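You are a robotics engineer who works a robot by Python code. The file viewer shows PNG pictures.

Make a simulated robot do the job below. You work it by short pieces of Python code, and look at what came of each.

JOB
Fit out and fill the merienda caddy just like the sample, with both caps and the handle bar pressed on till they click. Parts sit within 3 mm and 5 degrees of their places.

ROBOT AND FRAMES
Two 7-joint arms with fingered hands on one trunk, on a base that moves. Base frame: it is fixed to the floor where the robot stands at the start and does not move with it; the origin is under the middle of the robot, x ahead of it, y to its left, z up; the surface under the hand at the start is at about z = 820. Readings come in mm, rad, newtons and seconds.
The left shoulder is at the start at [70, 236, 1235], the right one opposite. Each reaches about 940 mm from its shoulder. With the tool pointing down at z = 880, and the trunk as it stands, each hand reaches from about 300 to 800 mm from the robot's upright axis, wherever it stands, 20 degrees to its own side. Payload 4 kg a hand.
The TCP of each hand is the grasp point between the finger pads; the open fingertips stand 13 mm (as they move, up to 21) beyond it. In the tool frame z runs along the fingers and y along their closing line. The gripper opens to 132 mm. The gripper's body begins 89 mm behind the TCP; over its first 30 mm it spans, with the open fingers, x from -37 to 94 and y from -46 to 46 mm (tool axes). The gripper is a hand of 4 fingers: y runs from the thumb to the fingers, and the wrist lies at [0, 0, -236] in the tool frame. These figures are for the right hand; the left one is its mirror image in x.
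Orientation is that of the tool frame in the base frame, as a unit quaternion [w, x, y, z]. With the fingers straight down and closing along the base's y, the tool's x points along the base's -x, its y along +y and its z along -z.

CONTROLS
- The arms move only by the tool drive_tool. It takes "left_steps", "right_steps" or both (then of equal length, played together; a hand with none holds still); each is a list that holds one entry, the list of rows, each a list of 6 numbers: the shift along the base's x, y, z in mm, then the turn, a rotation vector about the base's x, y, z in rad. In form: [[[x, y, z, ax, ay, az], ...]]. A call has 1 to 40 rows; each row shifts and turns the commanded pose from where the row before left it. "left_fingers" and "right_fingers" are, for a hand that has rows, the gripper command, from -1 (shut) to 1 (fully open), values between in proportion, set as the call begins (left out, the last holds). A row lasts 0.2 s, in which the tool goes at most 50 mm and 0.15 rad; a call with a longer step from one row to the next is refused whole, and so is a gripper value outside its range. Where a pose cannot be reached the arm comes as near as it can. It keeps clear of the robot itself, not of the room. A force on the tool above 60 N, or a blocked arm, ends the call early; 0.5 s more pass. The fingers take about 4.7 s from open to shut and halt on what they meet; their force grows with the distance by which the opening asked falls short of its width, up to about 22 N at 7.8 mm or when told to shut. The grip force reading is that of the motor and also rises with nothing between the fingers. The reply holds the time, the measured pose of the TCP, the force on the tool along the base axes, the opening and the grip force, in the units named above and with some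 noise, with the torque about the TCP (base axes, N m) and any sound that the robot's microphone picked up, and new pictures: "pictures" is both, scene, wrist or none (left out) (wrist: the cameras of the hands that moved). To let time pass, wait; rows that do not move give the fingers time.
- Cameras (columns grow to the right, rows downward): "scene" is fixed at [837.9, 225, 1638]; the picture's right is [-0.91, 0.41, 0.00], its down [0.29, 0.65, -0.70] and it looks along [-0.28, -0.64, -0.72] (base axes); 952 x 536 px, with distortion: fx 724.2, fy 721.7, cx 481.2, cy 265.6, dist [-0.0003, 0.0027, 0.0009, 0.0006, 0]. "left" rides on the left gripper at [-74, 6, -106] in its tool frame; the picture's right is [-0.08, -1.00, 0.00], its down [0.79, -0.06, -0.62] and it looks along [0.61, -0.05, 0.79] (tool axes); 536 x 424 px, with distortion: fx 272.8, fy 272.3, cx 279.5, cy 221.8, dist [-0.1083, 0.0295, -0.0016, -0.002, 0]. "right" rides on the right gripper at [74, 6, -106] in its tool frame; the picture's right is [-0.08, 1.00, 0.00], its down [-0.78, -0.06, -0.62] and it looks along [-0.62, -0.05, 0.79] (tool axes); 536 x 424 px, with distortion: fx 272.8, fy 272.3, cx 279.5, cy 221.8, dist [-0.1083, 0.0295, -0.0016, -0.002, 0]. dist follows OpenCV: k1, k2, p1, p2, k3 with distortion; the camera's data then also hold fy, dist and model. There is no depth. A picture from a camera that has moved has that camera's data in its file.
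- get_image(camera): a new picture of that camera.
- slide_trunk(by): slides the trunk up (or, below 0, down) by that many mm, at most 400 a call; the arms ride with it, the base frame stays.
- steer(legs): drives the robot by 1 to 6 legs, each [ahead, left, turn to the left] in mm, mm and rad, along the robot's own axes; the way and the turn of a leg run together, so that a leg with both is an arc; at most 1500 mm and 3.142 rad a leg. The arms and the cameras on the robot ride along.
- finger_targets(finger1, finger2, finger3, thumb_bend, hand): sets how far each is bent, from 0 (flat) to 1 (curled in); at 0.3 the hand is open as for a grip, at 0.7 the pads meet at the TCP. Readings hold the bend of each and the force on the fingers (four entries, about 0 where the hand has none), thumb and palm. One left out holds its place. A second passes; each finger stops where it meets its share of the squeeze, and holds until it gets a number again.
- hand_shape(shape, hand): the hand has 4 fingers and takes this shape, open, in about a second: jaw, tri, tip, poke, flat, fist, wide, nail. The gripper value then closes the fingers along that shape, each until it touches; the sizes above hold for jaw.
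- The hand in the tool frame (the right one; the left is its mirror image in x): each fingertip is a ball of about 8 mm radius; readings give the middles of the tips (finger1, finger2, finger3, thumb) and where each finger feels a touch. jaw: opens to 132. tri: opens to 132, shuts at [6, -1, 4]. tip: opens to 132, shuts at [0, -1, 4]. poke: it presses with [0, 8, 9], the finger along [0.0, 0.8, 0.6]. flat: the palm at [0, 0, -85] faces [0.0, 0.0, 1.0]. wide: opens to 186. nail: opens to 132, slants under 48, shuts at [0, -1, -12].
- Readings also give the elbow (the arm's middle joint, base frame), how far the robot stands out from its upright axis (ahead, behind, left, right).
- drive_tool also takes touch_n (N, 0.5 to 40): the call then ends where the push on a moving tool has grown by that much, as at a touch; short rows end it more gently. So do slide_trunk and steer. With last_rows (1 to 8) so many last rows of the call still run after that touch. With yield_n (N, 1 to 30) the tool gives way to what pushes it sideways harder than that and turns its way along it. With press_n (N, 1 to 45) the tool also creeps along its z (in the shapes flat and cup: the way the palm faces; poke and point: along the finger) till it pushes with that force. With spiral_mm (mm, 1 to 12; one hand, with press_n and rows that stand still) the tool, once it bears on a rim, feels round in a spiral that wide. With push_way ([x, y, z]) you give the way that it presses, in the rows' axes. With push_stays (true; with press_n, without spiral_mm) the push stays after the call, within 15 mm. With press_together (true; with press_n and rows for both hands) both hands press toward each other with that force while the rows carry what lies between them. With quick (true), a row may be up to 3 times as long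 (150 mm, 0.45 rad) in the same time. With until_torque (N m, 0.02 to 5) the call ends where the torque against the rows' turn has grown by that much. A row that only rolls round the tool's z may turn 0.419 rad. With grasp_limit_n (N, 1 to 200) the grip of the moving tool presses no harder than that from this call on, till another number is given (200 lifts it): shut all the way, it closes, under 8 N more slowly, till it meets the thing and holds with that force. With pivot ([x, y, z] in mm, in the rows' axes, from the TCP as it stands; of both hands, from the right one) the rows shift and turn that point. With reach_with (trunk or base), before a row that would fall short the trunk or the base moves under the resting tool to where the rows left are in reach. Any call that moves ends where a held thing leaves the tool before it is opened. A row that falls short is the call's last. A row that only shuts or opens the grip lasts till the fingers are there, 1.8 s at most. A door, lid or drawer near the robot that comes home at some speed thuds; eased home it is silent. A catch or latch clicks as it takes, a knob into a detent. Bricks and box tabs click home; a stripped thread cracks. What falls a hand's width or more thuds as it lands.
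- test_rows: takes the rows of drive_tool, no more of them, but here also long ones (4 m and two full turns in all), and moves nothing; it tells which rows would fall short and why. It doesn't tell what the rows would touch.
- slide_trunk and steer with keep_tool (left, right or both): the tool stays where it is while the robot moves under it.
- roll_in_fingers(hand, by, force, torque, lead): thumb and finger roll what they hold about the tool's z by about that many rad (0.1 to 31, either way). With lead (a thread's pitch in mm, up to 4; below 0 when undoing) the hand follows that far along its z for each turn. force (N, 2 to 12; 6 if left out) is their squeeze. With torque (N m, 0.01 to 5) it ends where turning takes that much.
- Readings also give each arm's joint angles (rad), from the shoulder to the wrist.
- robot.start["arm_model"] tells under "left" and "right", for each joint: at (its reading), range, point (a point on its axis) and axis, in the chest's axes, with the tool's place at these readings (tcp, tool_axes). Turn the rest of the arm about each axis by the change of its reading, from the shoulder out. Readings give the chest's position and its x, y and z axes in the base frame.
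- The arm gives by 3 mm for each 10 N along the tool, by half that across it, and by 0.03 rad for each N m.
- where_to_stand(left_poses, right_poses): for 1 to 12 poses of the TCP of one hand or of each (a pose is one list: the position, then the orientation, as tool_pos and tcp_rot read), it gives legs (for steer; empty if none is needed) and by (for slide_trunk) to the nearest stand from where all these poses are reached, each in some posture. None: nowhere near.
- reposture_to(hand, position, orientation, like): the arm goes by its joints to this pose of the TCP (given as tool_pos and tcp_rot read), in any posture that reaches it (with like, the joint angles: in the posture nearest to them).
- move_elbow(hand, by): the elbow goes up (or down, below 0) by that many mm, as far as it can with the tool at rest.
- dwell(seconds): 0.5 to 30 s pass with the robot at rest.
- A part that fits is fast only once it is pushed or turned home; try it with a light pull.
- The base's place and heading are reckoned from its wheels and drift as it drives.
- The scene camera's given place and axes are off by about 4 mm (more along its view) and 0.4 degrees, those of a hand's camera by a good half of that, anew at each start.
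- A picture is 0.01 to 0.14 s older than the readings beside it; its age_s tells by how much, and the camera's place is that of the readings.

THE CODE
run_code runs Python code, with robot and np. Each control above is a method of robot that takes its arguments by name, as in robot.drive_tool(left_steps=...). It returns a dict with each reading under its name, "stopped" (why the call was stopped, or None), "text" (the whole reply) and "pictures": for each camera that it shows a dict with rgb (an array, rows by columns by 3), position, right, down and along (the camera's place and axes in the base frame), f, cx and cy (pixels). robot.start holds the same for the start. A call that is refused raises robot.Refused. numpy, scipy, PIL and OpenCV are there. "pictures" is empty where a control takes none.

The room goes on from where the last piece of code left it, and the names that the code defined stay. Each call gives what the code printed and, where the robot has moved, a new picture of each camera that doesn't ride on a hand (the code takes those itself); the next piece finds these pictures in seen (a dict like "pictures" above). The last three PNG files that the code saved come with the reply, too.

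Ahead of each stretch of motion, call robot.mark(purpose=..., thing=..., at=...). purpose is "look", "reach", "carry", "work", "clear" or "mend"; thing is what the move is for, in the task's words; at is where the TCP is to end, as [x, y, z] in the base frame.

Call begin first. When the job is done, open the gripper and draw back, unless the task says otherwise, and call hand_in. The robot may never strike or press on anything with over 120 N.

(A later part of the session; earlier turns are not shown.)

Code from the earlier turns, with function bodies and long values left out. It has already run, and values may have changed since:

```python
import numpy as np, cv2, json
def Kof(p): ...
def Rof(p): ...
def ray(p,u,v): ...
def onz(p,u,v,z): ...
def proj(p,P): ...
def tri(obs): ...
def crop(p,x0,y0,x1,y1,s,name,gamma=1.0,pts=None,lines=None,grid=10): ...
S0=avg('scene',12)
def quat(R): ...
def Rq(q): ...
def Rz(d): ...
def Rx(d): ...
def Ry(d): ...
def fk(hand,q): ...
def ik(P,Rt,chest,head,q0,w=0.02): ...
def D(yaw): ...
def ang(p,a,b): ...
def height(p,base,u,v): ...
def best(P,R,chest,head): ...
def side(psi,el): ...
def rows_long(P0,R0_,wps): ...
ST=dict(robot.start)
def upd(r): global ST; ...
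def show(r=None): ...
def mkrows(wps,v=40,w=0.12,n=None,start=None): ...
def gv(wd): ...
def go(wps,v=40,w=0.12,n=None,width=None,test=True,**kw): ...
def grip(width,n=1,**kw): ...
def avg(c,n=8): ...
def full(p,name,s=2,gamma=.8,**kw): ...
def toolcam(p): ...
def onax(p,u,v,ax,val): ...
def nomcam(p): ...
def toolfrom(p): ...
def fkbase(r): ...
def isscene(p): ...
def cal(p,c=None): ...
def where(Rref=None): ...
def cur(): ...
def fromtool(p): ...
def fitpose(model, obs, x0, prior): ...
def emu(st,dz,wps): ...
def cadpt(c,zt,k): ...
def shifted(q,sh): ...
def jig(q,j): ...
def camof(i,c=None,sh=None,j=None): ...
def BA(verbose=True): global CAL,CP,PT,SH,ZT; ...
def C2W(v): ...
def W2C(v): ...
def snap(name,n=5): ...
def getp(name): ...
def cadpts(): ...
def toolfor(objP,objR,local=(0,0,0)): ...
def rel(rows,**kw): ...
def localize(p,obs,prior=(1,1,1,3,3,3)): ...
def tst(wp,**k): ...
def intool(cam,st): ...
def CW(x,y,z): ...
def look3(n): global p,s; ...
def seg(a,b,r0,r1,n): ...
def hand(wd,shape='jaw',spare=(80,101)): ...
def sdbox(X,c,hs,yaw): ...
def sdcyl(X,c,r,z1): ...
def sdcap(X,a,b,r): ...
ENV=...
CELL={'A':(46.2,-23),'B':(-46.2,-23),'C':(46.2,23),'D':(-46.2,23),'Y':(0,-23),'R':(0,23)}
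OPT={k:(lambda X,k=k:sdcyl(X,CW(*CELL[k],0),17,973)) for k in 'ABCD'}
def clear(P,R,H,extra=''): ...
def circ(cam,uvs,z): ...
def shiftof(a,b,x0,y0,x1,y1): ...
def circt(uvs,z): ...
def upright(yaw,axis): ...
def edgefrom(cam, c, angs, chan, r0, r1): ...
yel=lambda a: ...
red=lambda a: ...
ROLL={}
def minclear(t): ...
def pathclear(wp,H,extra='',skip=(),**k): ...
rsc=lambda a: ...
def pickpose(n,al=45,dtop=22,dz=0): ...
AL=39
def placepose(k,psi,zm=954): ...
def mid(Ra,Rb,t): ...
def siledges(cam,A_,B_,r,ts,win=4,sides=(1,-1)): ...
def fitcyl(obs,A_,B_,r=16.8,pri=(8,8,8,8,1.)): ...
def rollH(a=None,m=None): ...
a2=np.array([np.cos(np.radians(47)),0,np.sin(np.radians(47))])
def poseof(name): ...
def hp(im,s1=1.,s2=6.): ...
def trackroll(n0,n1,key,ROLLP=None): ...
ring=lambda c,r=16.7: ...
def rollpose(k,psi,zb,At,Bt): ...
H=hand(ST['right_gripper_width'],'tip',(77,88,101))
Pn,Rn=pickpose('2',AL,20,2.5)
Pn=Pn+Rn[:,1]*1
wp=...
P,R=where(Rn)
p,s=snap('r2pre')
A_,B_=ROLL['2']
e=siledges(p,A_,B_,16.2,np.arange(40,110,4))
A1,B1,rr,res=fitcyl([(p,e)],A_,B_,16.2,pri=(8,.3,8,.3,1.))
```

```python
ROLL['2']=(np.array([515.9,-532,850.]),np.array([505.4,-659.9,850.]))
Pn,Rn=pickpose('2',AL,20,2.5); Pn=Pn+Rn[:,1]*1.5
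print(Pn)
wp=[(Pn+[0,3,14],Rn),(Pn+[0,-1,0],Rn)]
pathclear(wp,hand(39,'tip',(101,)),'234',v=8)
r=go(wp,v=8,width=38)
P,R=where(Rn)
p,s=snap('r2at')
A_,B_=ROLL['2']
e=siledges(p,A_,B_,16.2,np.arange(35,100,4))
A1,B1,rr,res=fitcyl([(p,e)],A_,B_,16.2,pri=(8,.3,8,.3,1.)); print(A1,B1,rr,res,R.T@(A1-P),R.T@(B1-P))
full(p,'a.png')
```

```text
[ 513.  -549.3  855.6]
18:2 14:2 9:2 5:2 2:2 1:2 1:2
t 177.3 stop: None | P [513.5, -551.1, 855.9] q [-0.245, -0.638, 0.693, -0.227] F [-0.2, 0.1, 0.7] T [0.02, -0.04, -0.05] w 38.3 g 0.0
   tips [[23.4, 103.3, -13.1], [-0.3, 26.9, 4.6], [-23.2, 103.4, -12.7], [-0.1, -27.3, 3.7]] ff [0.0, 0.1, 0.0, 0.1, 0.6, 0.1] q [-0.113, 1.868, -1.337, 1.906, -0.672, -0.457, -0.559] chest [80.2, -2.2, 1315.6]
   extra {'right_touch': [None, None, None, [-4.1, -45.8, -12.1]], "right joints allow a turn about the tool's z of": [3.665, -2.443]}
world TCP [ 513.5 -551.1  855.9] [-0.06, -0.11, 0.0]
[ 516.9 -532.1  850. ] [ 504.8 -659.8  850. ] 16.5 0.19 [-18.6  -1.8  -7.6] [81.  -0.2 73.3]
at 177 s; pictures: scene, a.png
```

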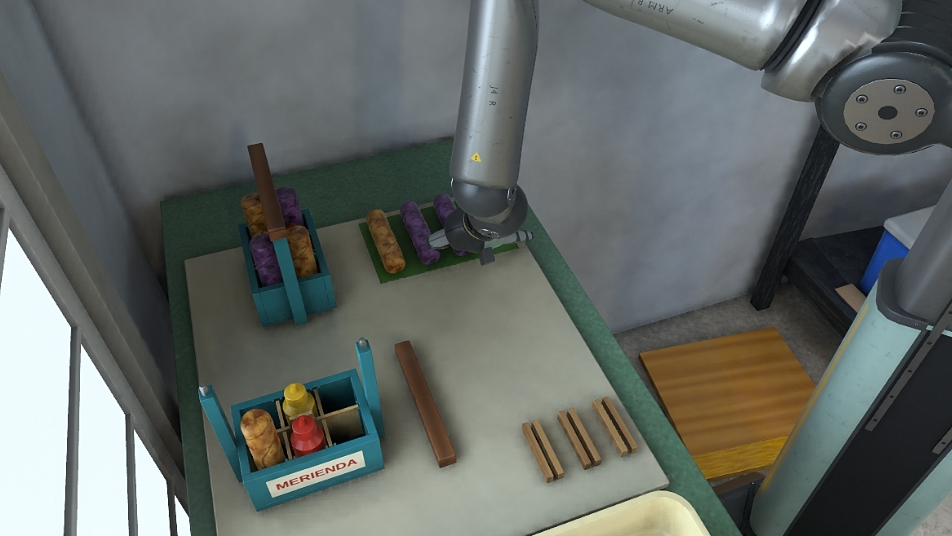

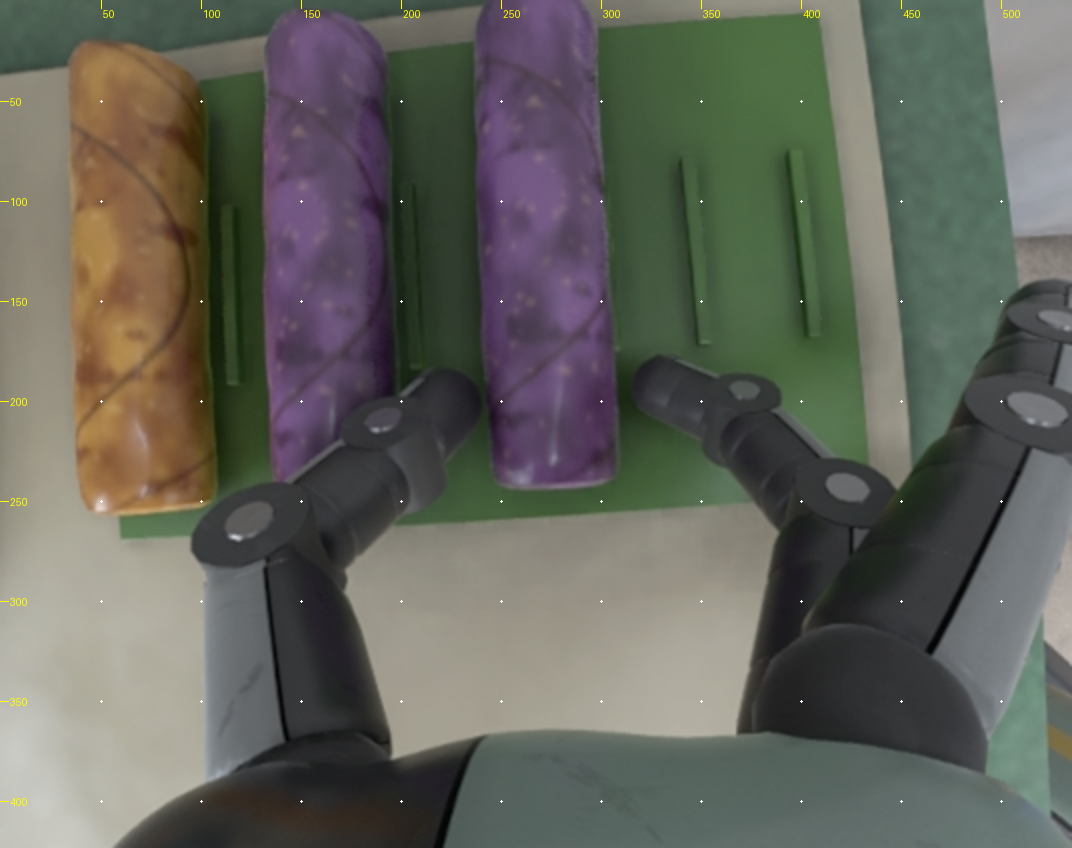

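```python
At,Bt=np.array([-18.6,-.3,-7.6]),np.array([80.2,0,74.3])
def scan(k,psis,At,Bt,extra):
    for psi in psis:
        Pd,Rd=rollpose(k,psi,839.5,At,Bt)
        c=[min(clear(Pd+[0,0,dz],Rd,hand(wd,'tip',sp),extra) for dz in (0,15,30,45,60,80)) for wd,sp in ((30,(77,88)),(42,(88,101)))]
        print(k,psi,c)
scan('A',range(-140,-100,5),At,Bt,'YRC')
scan('D',range(-170,-135,5),At,Bt,'YRCA')
scan('B',range(-100,-65,5),At,Bt,'YRCAD')
```

```text
A -140 [(-1.2, 'R'), (8.5, 'Y')]
A -135 [(3.6, 'R'), (6.4, 'Y')]
A -130 [(5.2, 'Y'), (4.8, 'Y')]
A -125 [(4.7, 'Y'), (3.8, 'Y')]
A -120 [(4.7, 'Y'), (2.9, 'Y')]
A -115 [(5.0, 'Y'), (2.3, 'Y')]
A -110 [(5.7, 'Y'), (1.9, 'Y')]
A -105 [(6.6, 'Y'), (2.3, 'Y')]
D -170 [(6.1, 'post-'), (6.5, 'post-')]
D -165 [(9.0, 'post-'), (9.2, 'post-')]
D -160 [(7.6, 'post-'), (7.6, 'post-')]
D -155 [(6.7, 'post-'), (6.7, 'post-')]
D -150 [(6.6, 'post-'), (6.6, 'post-')]
D -145 [(7.1, 'post-'), (7.1, 'post-')]
D -140 [(7.5, 'post-'), (8.3, 'post-')]
B -100 [(7.2, 'Y'), (4.3, 'Y')]
B -95 [(6.7, 'Y'), (3.8, 'Y')]
B -90 [(6.4, 'Y'), (3.1, 'Y')]
B -85 [(6.3, 'Y'), (2.2, 'Y')]
B -80 [(6.1, 'Y'), (1.8, 'Y')]
B -75 [(5.5, 'Y'), (1.4, 'Y')]
B -70 [(4.8, 'Y'), (1.8, 'Y')]
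at 177 s; pictures: none, as the robot has not moved
```

```python
c=CW(*CELL['Y'],0)
for z in (900,910,920,930,935,940,944,948): print(z,[round(float(OPT['Y'](np.array([[c[0]+d,c[1],z]]))[0]),1) for d in (0,10,20,30)])
for psi in (-133,-128):
  for wd,sp in ((30,(77,88)),(40,(88,101))):
    Pd,Rd=rollpose('A',psi,839.5,At,Bt); H=hand(wd,'tip',sp); X=Pd+H[:,:3]@Rd.T
    for k,f in list(ENV.items())+[(k,OPT[k]) for k in 'YRC']:
        d=f(X)-H[:,3]; i=d.argmin()
        if d[i]<14: print(psi,wd,k,round(d[i],1),H[i],X[i])
```

```text
900 [-13.0, -7.0, 1.0, 11.0]
910 [-13.0, -3.0, 3.2, 11.4]
920 [-13.0, -3.0, 7.0, 17.0]
930 [-4.0, -3.0, 7.0, 17.0]
935 [-4.0, 1.0, 7.1, 17.0]
940 [-4.0, 6.0, 9.2, 18.0]
944 [-1.0, 6.0, 12.2, 19.7]
948 [3.0, 6.7, 15.7, 22.0]
-133 30 tab 9.9 [23.  77.   3.3  8. ] [ 803.4 -277.6  928.6]
-133 30 Y 5.8 [  0.   32.4 -16.   10. ] [ 835.8 -308.1  958.8]
-133 30 R 5.7 [23.  77.   3.3  8. ] [ 803.4 -277.6  928.6]
-133 30 C 12.9 [ 0. 23.  5.  8.] [ 853.7 -302.7  945.4]
-133 40 Y 5.6 [  0.   35.8 -16.   10. ] [ 833.3 -305.8  958.8]
-133 40 C 12.4 [ 0. 28.  5.  8.] [ 850.  -299.3  945.4]
-128 30 tab 9.2 [23.  77.   3.3  8. ] [ 800.2 -283.7  928.6]
-128 30 Y 4.9 [  0.   32.4 -16.   10. ] [ 835.2 -311.3  958.8]
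-128 30 R 11.1 [23.  77.   3.3  8. ] [ 800.2 -283.7  928.6]
-128 40 Y 4.5 [  0.   35.8 -16.   10. ] [ 832.5 -309.2  958.8]
at 177 s; pictures: none, as the robot has not moved
```

```python
P0,R0=cur()
Pb,Rb=rollpose('A',-130,915,At,Bt); Pd,_=rollpose('A',-130,840,At,Bt)
H=np.r_[hand(30,'tip',(77,88)),rollH(),rollH(a2*.5+.5*np.array([.777,0,.629]))]
wp=[(P0+[0,0,50],mid(R0,Rb,.1)),(np.array([590,-490,1020.]),mid(R0,Rb,.45)),(np.array([780,-400,1085.]),mid(R0,Rb,.9)),(Pb+[-8,-25,50],Rb),(Pb+[0,0,22],Rb),(Pb,Rb)]
print(Pb,tst(wp+[(Pd,Rb)],v=32,w=.11)); print(pathclear(wp,H,'YRC34',v=32,w=.11))
```

```text
[ 868.1 -321.4 1024.2] (23, 'every row is in reach')
-5:table 4:table 20:table 38:3 43:3 47:3 52:3 59:3 67:3 77:4 75:sample 57:sample 53:sample 48:sample 54:sample 59:Y 43:Y 31:post+ 8:C 8:C 7:caddy
-5
at 177 s; pictures: scene
```

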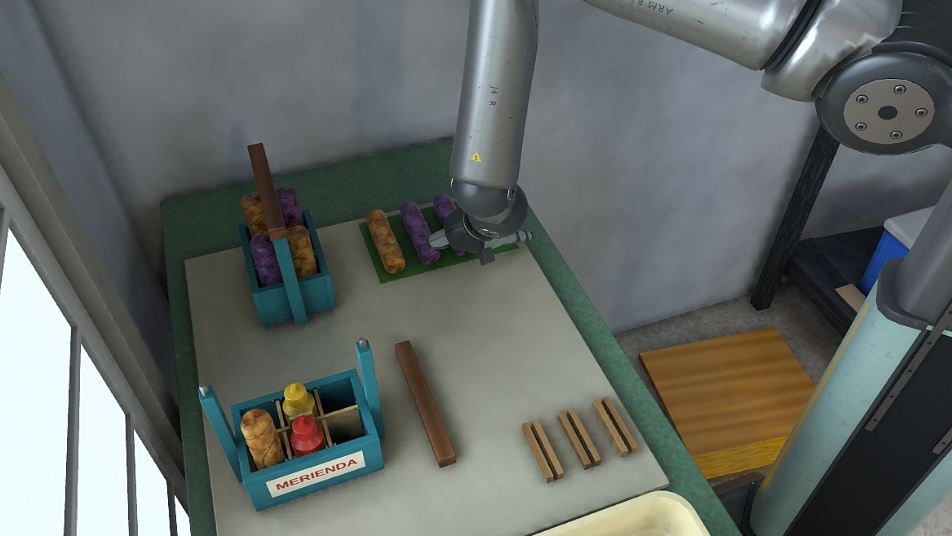

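```python
wp=[(P0+[0,0,50],mid(R0,Rb,.1)),(np.array([590,-490,1020.]),mid(R0,Rb,.45)),(np.array([780,-400,1080.]),mid(R0,Rb,.9)),(Pb+[-10,-28,48],Rb),(Pb+[-1,-3,24],Rb),(Pb+[0,-1,3],Rb)]
rows=mkrows(wp,v=28,w=.10); print(len(rows),robot.test_rows(right_steps=[rows])['text'])
r=grip(0,n=3,grasp_limit_n=11)
ff=r['right_finger forces']
assert 27<r['right_gripper_width']<32 and ff[1]>7 and ff[4]>7
robot.mark(purpose='carry',thing='purple roll',at=[float(x) for x in Pd])
r=upd(robot.drive_tool(right_steps=[rows])); show(r)
P,R=where(Rb)
p,s=snap('r2mouth')
print(P+R@At,P+R@Bt,CW(*CELL['A'],900))
crop(s,190,310,320,450,7,'c.png',.8,grid=10,pts=np.r_[ring(P+R@At-[0,0,3],15.5),ring(P+R@Bt+[0,0,2],15.5),cadpts()]); full(p,'a.png',pts=cadpts())
```

```text
23 every row is in reach
right fingertips at the last pose, as now bent (base frame): [[773.0, -276.0, 1017.0], [850.0, -303.0, 1024.0], [792.0, -253.0, 1052.0], [891.0, -340.0, 1025.0]]
t 179.0 stop: None | P [513.8, -551.1, 855.6] q [-0.245, -0.639, 0.693, -0.227] F [0.0, 0.6, 0.4] T [0.0, 0.02, 0.01] w 28.4 g 11.0
   tips [[23.4, 89.0, -1.3], [0.0, 20.9, 4.7], [-23.3, 86.7, 0.4], [-0.2, -23.9, 2.8]] ff [0.0, 9.4, 0.4, 0.0, 9.6, 0.0] q [-0.113, 1.866, -1.337, 1.906, -0.672, -0.457, -0.56] chest [80.4, -2.4, 1315.6]
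   extra {'right_mean force': [0.02, -0.04, -0.06], 'right_touch': [None, [-0.1, 14.6, 5.0], [-28.3, 87.4, 5.4], [0.2, -17.7, 3.3]], "right joints allow a turn about the tool's z of": [3.665, -2.443]}
t 184.0 stop: None | P [868.5, -323.0, 1024.9] q [0.386, -0.384, 0.819, 0.179] F [0.0, -0.3, -0.6] T [0.03, -0.03, 0.03] w 27.8 g 10.9
   tips [[22.6, 88.5, 0.4], [0.0, 20.9, 4.7], [-23.1, 76.9, 4.5], [-0.5, -22.9, 2.7]] ff [0.0, 9.0, 0.0, 0.0, 9.1, 0.0] q [0.787, 1.929, -1.6, 1.372, 0.147, 0.679, -0.044] chest [80.3, -2.8, 1315.6]
   extra {'right_touch': [None, [-0.7, 15.1, 6.0], None, [0.4, -16.3, 4.7]], "right joints allow a turn about the tool's z of": [4.014, -3.665]}
world TCP [ 868.5 -323.  1024.9] [-0.0, -0.07, 0.15]
[ 872.5 -318.5 1044.1] [ 872.7 -318.5  915.7] [ 872.2 -317.   900. ]
at 184 s; pictures: scene, c.png, a.png
```

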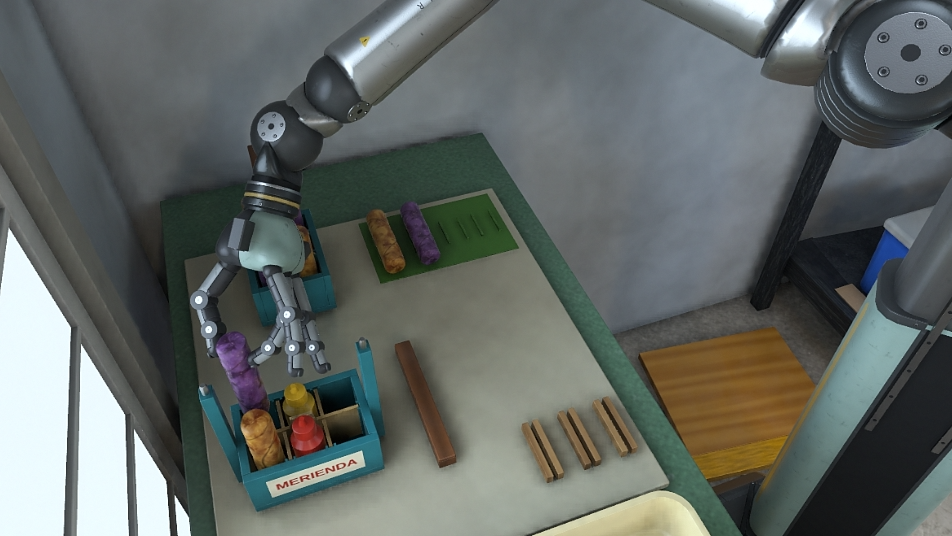

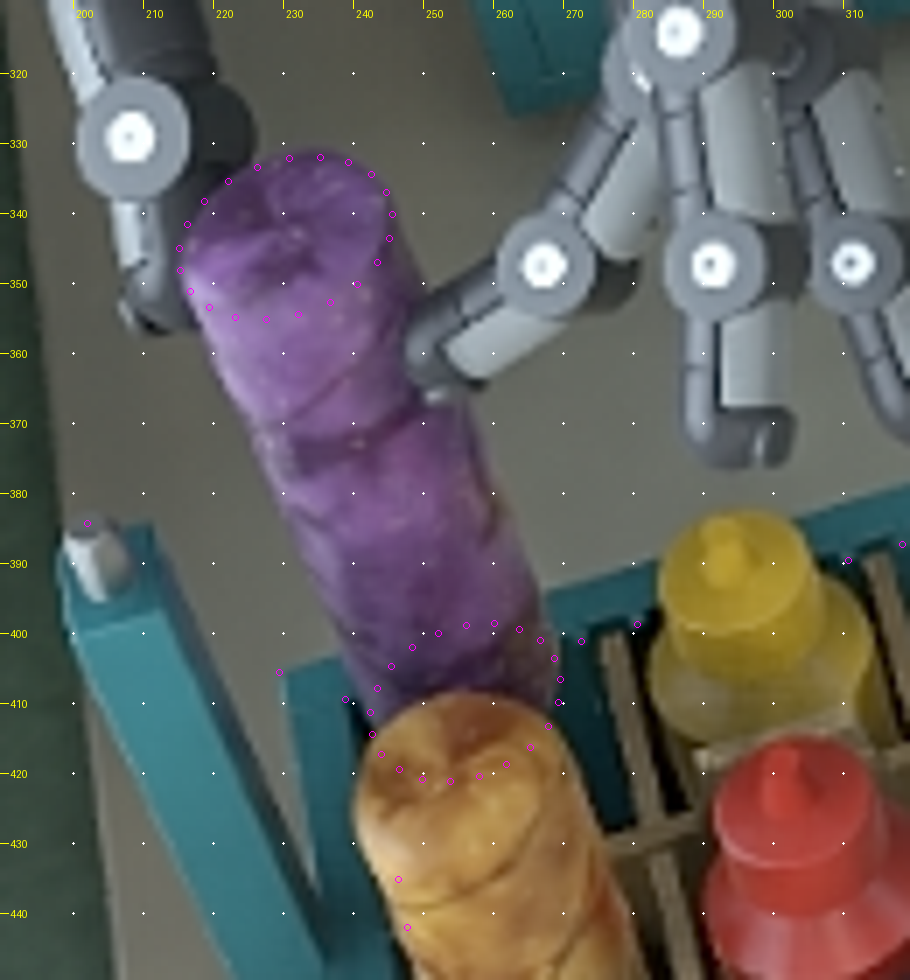

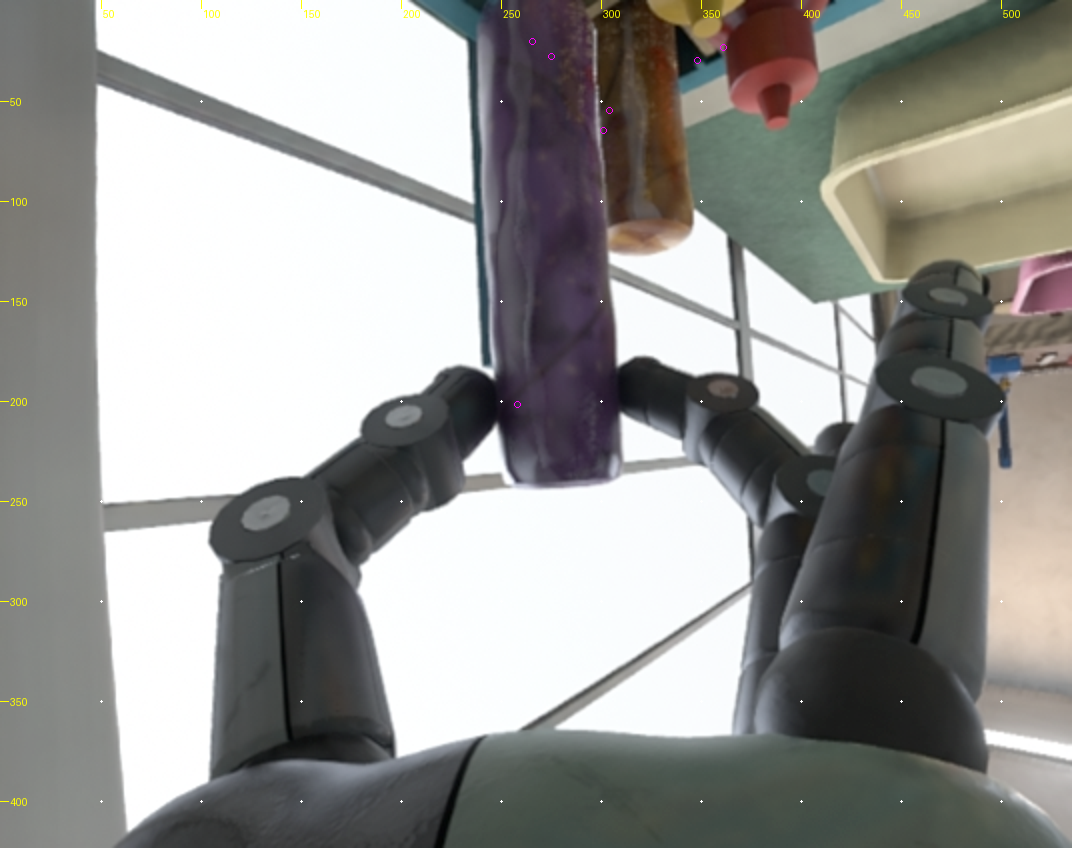

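```python
Aw,Bw=P+R@At,P+R@Bt
eh=siledges(p,Aw,Bw,16,np.arange(38,88,4))
es=siledges(s,Aw,Bw,16,np.arange(45,118,5),win=3)+siledges(s,Aw,Bw,16,[10,14],win=3)
A2,B2,rr,res=fitcyl([(p,eh),(s,es)],Aw,Bw,16); print(Aw,Bw,'\n',A2,B2,rr,res)
u=R.T@(B2-A2); print(np.degrees(np.arctan2(u[2],u[0])),np.degrees(u[1]/129),R.T@(A2-P),R.T@(B2-P))
# golden roll already placed
Ac,Bc=CW(*CELL['C'],969),CW(*CELL['C'],840)
p1,s1=getp('r1rel'); _,s2=getp('r2pre')
o=[(p1,siledges(p1,Ac,Bc,16,np.arange(10,40,4),win=5)),(s2,siledges(s2,Ac,Bc,16,np.arange(10,65,5),win=3))]
print(fitcyl(o,Ac,Bc,16,pri=(8,8,3,3,1)),Ac)
```

```text
[ 872.5 -318.5 1044.1] [ 872.7 -318.5  915.7] 
 [ 872.4 -319.8 1044.1] [ 871.7 -319.5  915.7] 15.8 0.45
39.50467114894924 0.5467767348591354 [-17.9  -1.1  -8.4] [81.1  0.2 73.2]
(array([ 873.8, -269.9,  969. ]), array([ 874.7, -272.7,  840. ]), np.float64(16.4), 0.24) [ 874.6 -271.   969. ]
at 184 s; pictures: none, as the robot has not moved
```

```python
At,Bt=(R.T@(A2-P)*.7+At*.3),(R.T@(B2-P)*.7+Bt*.3)
r=rel([[0,1.0,-3],[0.1,.8,-4.8]]+[[0,0,-5]]*11,touch_n=3.5)
P,R=where(Rb); print(P+R@At,P+R@Bt,CW(*CELL['A'],840))
p,s=snap('r2in')
full(p,'a.png',pts=cadpts())
```

```text
t 187.2 stop: None | P [868.4, -322.3, 962.9] q [0.385, -0.386, 0.819, 0.18] F [-1.2, -0.2, -0.1] T [0.01, 0.05, 0.01] w 27.6 g 11.5
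   tips [[22.6, 88.5, 0.4], [0.0, 20.9, 4.7], [-23.1, 76.9, 4.5], [-0.5, -22.9, 2.7]] ff [0.0, 8.9, 0.1, 0.0, 8.9, 0.1] q [0.836, 1.806, -1.782, 1.276, 0.297, 0.644, -0.01] chest [80.6, -2.5, 1315.6]
   extra {'right_touch': [None, [-0.2, 16.6, 5.9], None, [0.1, -16.0, 4.5]], "right joints allow a turn about the tool's z of": [4.189, -3.316]}
world TCP [ 868.4 -322.3  962.9] [-0.04, 0.03, 0.4]
[ 872.4 -318.7  982.1] [ 871.7 -318.6  853.7] [ 872.2 -317.   840. ]
at 187 s; pictures: scene, a.png
```

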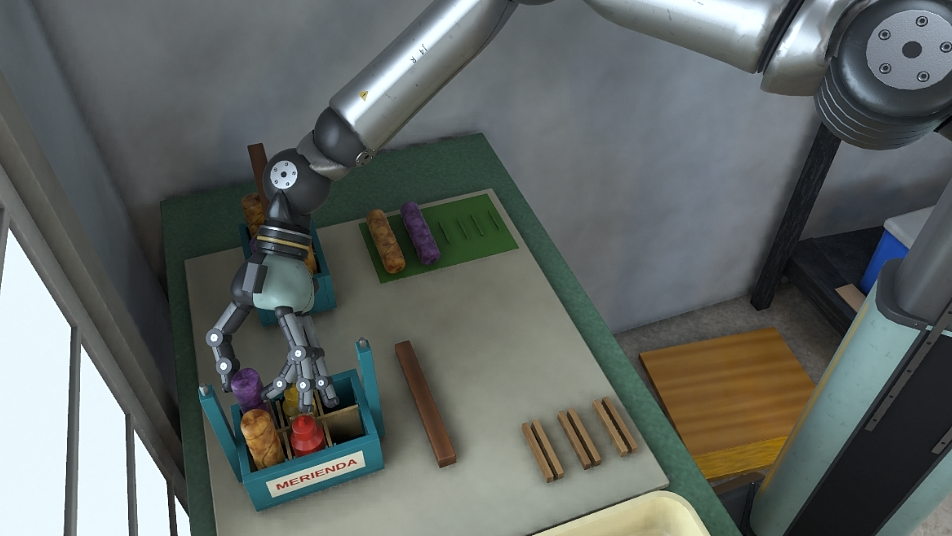

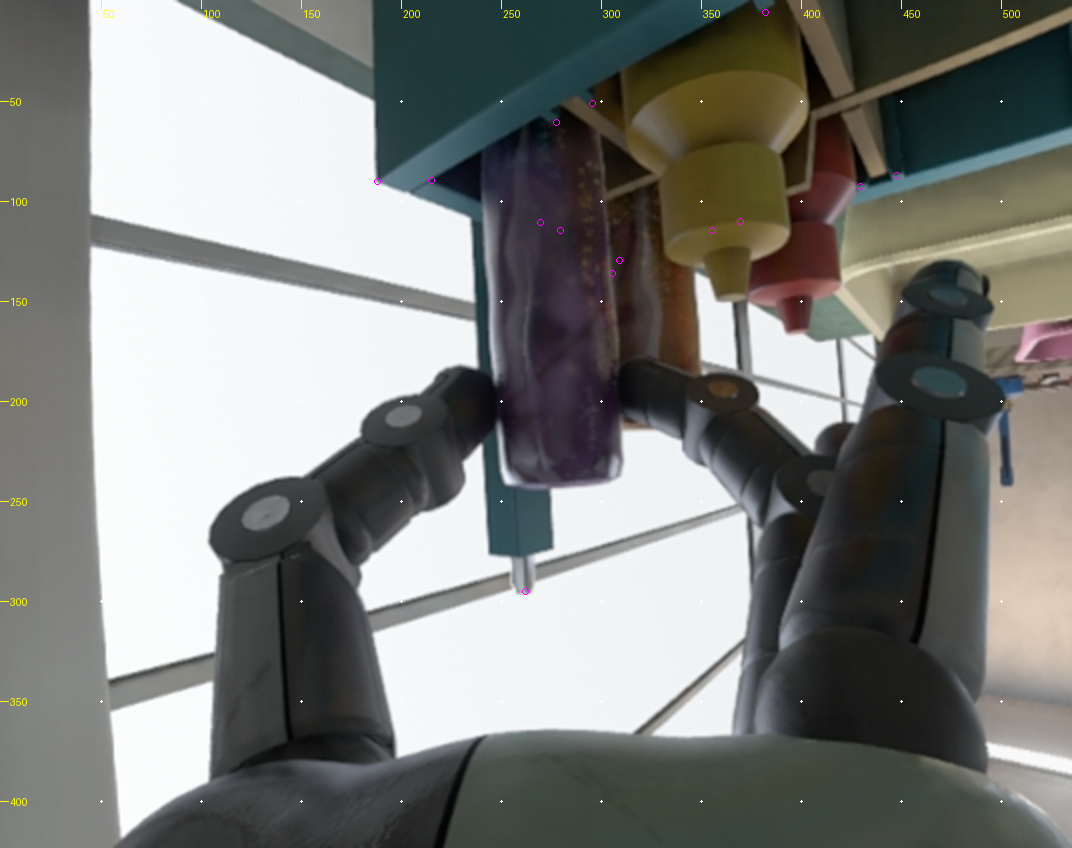

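```python
r=rel([[.2,.9,-3.5],[0,.5,-3.5],[0,0,-3]]+[[0,0,-1.2]]*6,touch_n=2.0)
P,R=where(Rb); print(P+R@At,P+R@Bt,CW(*CELL['A'],840))
p,s=snap('r2down')
crop(s,200,340,350,470,7,'c.png',.8,grid=20,pts=np.r_[ring(CW(*CELL['A'],965),15.5),cadpts()]); full(p,'a.png',pts=cadpts())
```

```text
t 189.5 stop: stopped in row 9 (right hand): the force on the tool changed by as much as was asked; the commanded pose now lies on the row's line, as far along as the tool got | P [868.5, -320.5, 949.5] q [0.385, -0.386, 0.819, 0.18] F [0.0, 0.2, 0.2] T [0.0, -0.03, -0.02] w 27.6 g 11.1
   tips [[22.6, 88.5, 0.4], [0.0, 20.9, 4.7], [-23.1, 76.9, 4.5], [-0.5, -22.9, 2.7]] ff [0.0, 9.1, 0.0, 0.0, 9.0, 0.0] q [0.845, 1.773, -1.831, 1.246, 0.344, 0.635, 0.009] chest [80.5, -2.4, 1315.6]
   extra {'right_touch': [None, [-0.7, 16.1, 6.0], None, [-0.2, -15.5, 2.4]], "right joints allow a turn about the tool's z of": [4.363, -3.316], 'stopped in row 9 (right hand)': "the force on the tool changed by as much as was asked; the commanded pose now lies on the row's line, as far along as the tool got"}
world TCP [ 868.5 -320.5  949.5] [-0.04, 0.03, 0.4]
[ 872.5 -316.9  968.7] [ 871.8 -316.8  840.3] [ 872.2 -317.   840. ]
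at 190 s; pictures: scene, c.png, a.png
```

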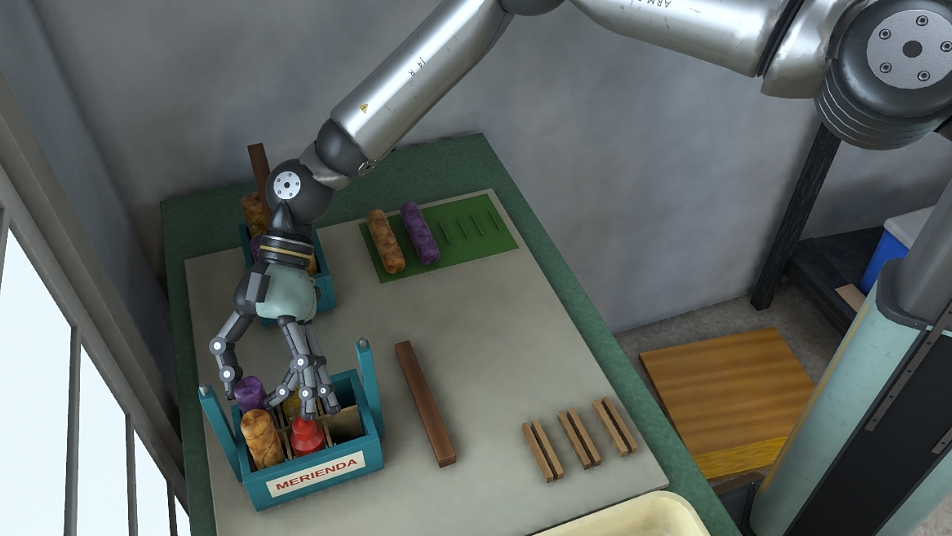

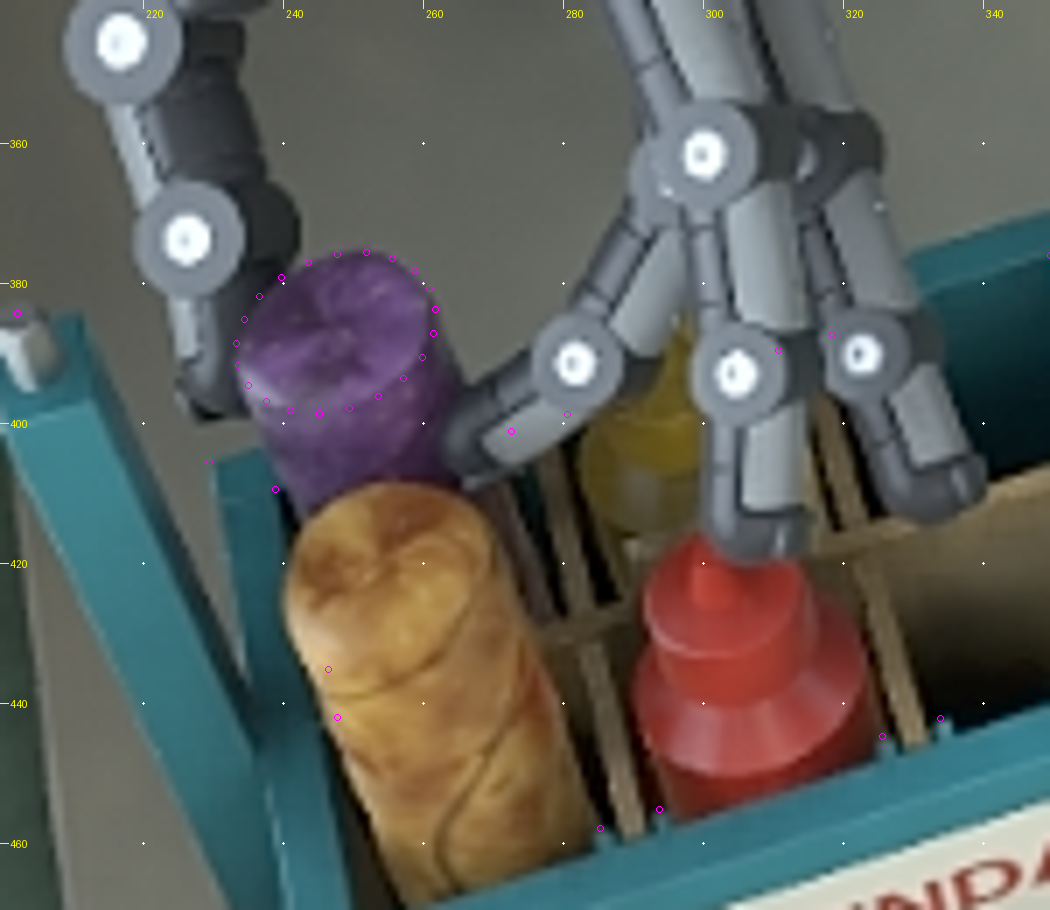

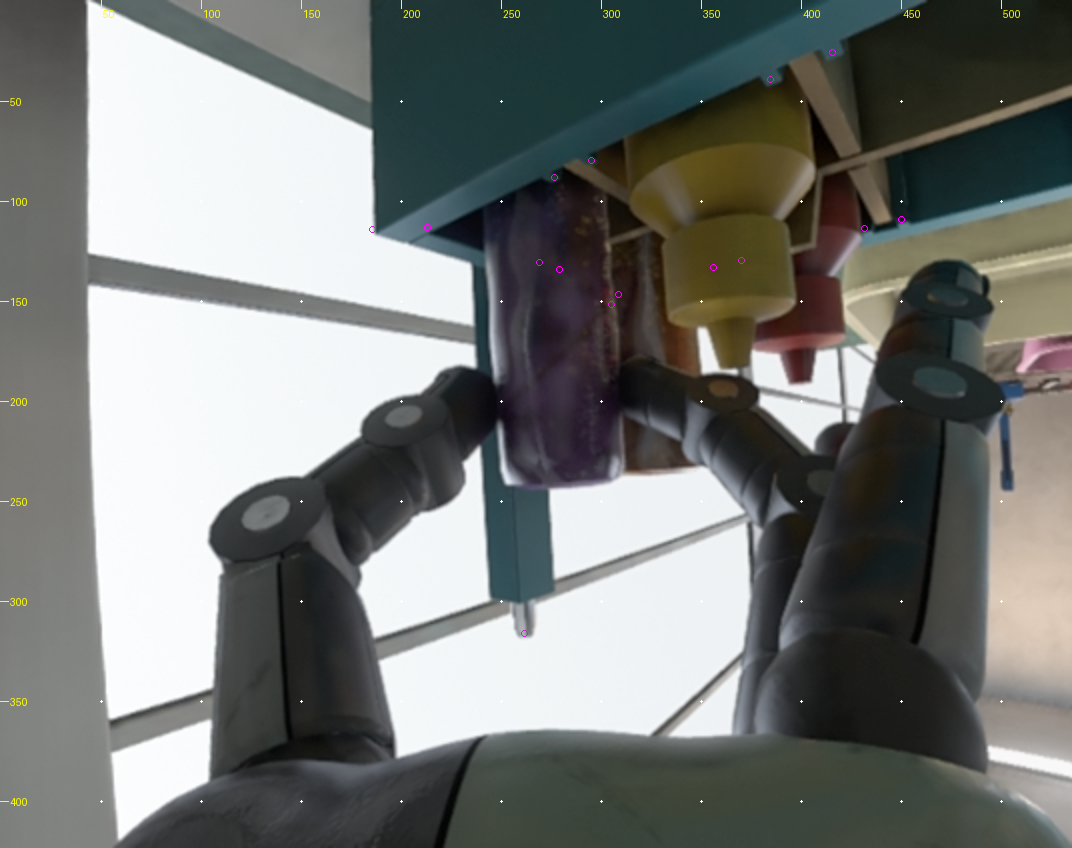

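```python
P,R=cur()
robot.mark(purpose='clear',thing='purple roll',at=[float(x) for x in P+[-8,-10,60]])
r=grip(41,n=2)
p,s=snap('r2rel')
crop(s,200,340,350,470,7,'c.png',.8,grid=20,pts=np.r_[ring(CW(*CELL['A'],965),15.5),cadpts()]); full(p,'a.png',pts=cadpts())
P,R=cur()
H=hand(ST['right_gripper_width'],'tip',(88,101))
print([shiftof(S0,s,*b) for b in [(398,198,438,268),(364,205,408,276)]])
Pn,Rn=pickpose('3',AL,18,2.5); Pn=Pn+Rn[:,1]*1.5
print(Pn)
wp=[(P+[-5,-6,40],R),(P+[-30,-35,112],R),(np.array([745,-425,1070.]),mid(Rn,R,.8)),(np.array([605,-510,970.]),mid(Rn,R,.25)),(Pn+[0,10,34],Rn)]
print(tst(wp,v=36,w=.12)); print(pathclear(wp,H,'YR34CA',v=36,w=.12))
```

```text
t 191.2 stop: None | P [868.0, -319.5, 949.9] q [0.385, -0.386, 0.819, 0.18] F [0.1, -0.1, 0.5] T [-0.01, 0.02, 0.02] w 41.0 g 0.1
   tips [[22.9, 102.5, -11.3], [-0.3, 29.4, 4.5], [-23.0, 98.2, -8.7], [0.3, -30.2, 2.9]] ff [0.0, 0.0, 0.1, 0.0, 0.1, 0.0] q [0.845, 1.773, -1.834, 1.248, 0.349, 0.634, 0.01] chest [80.4, -2.4, 1315.6]
   extra {'right_mean force': [-0.2, -0.08, 0.29], "right joints allow a turn about the tool's z of": [4.363, -3.316]}
[(0.796, [0.2800000011920929, -0.07999999821186066]), (0.982, [0.12999999523162842, -0.009999999776482582])]
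[ 569.1 -551.8  855.6]
(20, 'every row is in reach')
2:A 2:A 7:post- 7:post- 20:post- 40:post- 65:post- 61:sample 56:sample 56:sample 60:sample 71:sample 78:sample 80:sample 87:sample 80:3 58:3 36:4 23:4 18:3
2
at 191 s; pictures: scene, c.png, a.png
```

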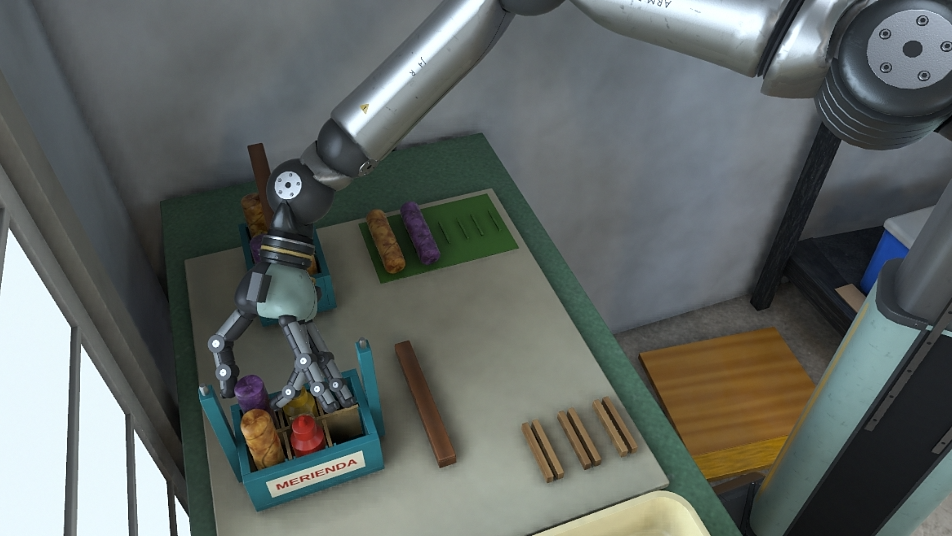

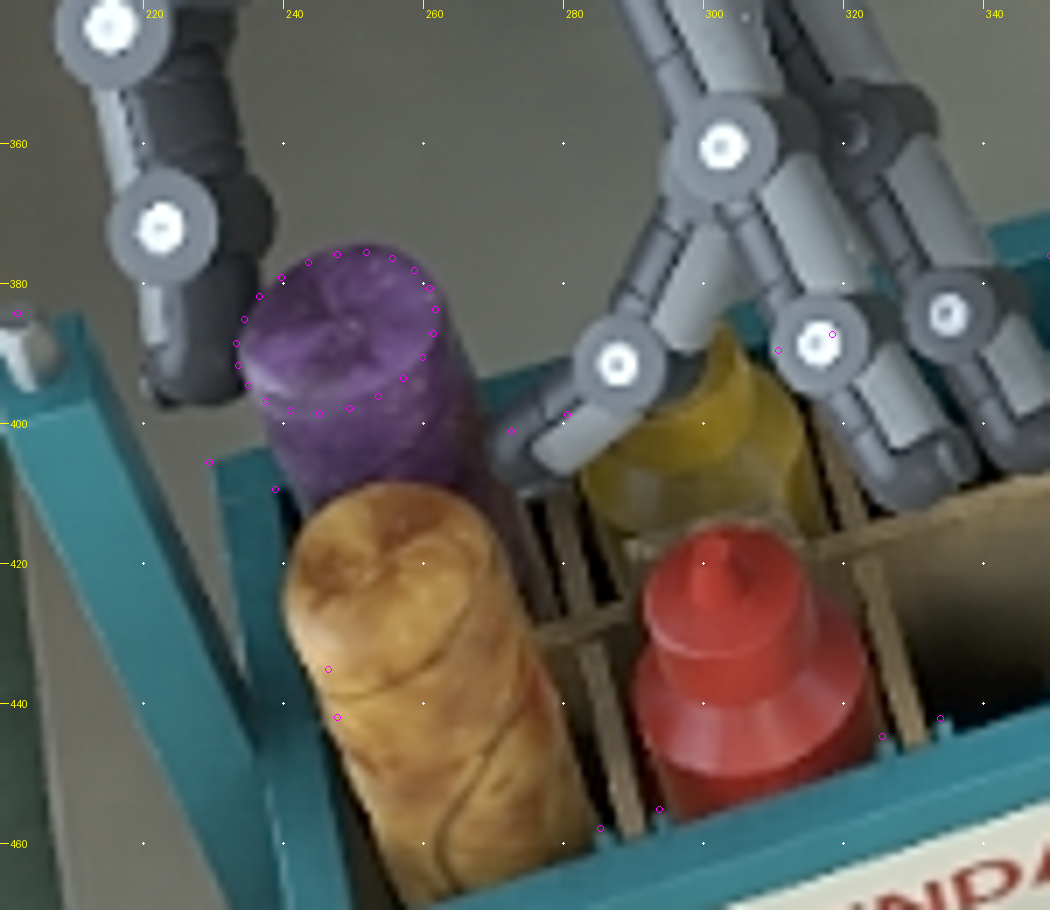

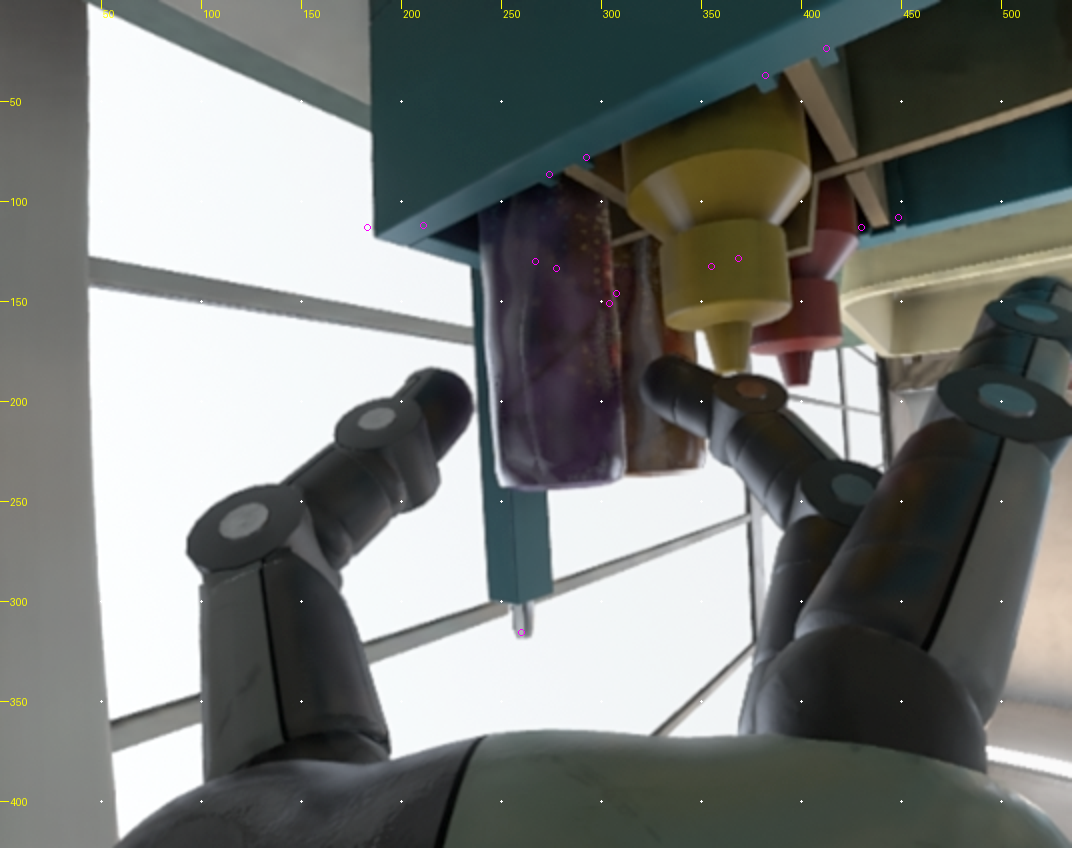

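```python
wp=[(P+[-1,-3,40],R),(P+[-12,-35,115],R),(np.array([745,-425,1070.]),mid(Rn,R,.8)),(np.array([605,-510,970.]),mid(Rn,R,.25)),(Pn+[0,10,34],Rn)]
assert pathclear(wp,H,'YR34CA',v=33,w=.12)>=2
robot.mark(purpose='reach',thing='purple roll',at=[float(x) for x in Pn])
r=go(wp,v=33,w=.12)
P,R=where(Rn)
p,s=snap('r3pre')
A_,B_=ROLL['3']
e=siledges(p,A_,B_,16.2,np.arange(40,110,4))
A1,B1,rr,res=fitcyl([(p,e)],A_,B_,16.2,pri=(8,.3,8,.3,1.)); print(A1,B1,rr,res)
full(p,'a.png',pts=[A1,B1,A1+[0,0,16],B1+[0,0,16]]); crop(s,180,330,400,520,5,'c.png',.8,grid=20,pts=np.r_[ring(CW(*CELL['C'],965),15.5),ring(CW(*CELL['A'],965),15.5)])
```

```text
2:A 2:A 8:A 15:post- 24:post- 36:post- 51:post- 68:post- 61:sample 57:sample 56:sample 60:sample 71:sample 78:sample 80:sample 86:sample 81:3 58:3 36:4 23:4 18:3
t 195.9 stop: None | P [568.6, -543.5, 889.6] q [-0.24, -0.645, 0.689, -0.228] F [0.4, -0.2, 0.0] T [-0.03, -0.01, 0.01] w 40.9 g 0.0
   tips [[23.0, 100.7, -11.1], [-0.6, 27.6, 4.9], [-23.4, 103.2, -11.2], [0.3, -30.2, 2.9]] ff [0.1, 0.0, 0.1, 0.0, 0.0, 0.1] q [-0.393, 1.991, -1.059, 1.878, -0.646, -0.298, -0.532] chest [79.3, -1.6, 1315.6]
   extra {"right joints allow a turn about the tool's z of": [3.665, -2.793]}
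world TCP [ 568.6 -543.5  889.6] [0.33, -0.28, -0.06]
[ 570.3 -536.3  850. ] [ 561.5 -664.4  850. ] 16.0 0.27
at 196 s; pictures: scene, a.png, c.png
```

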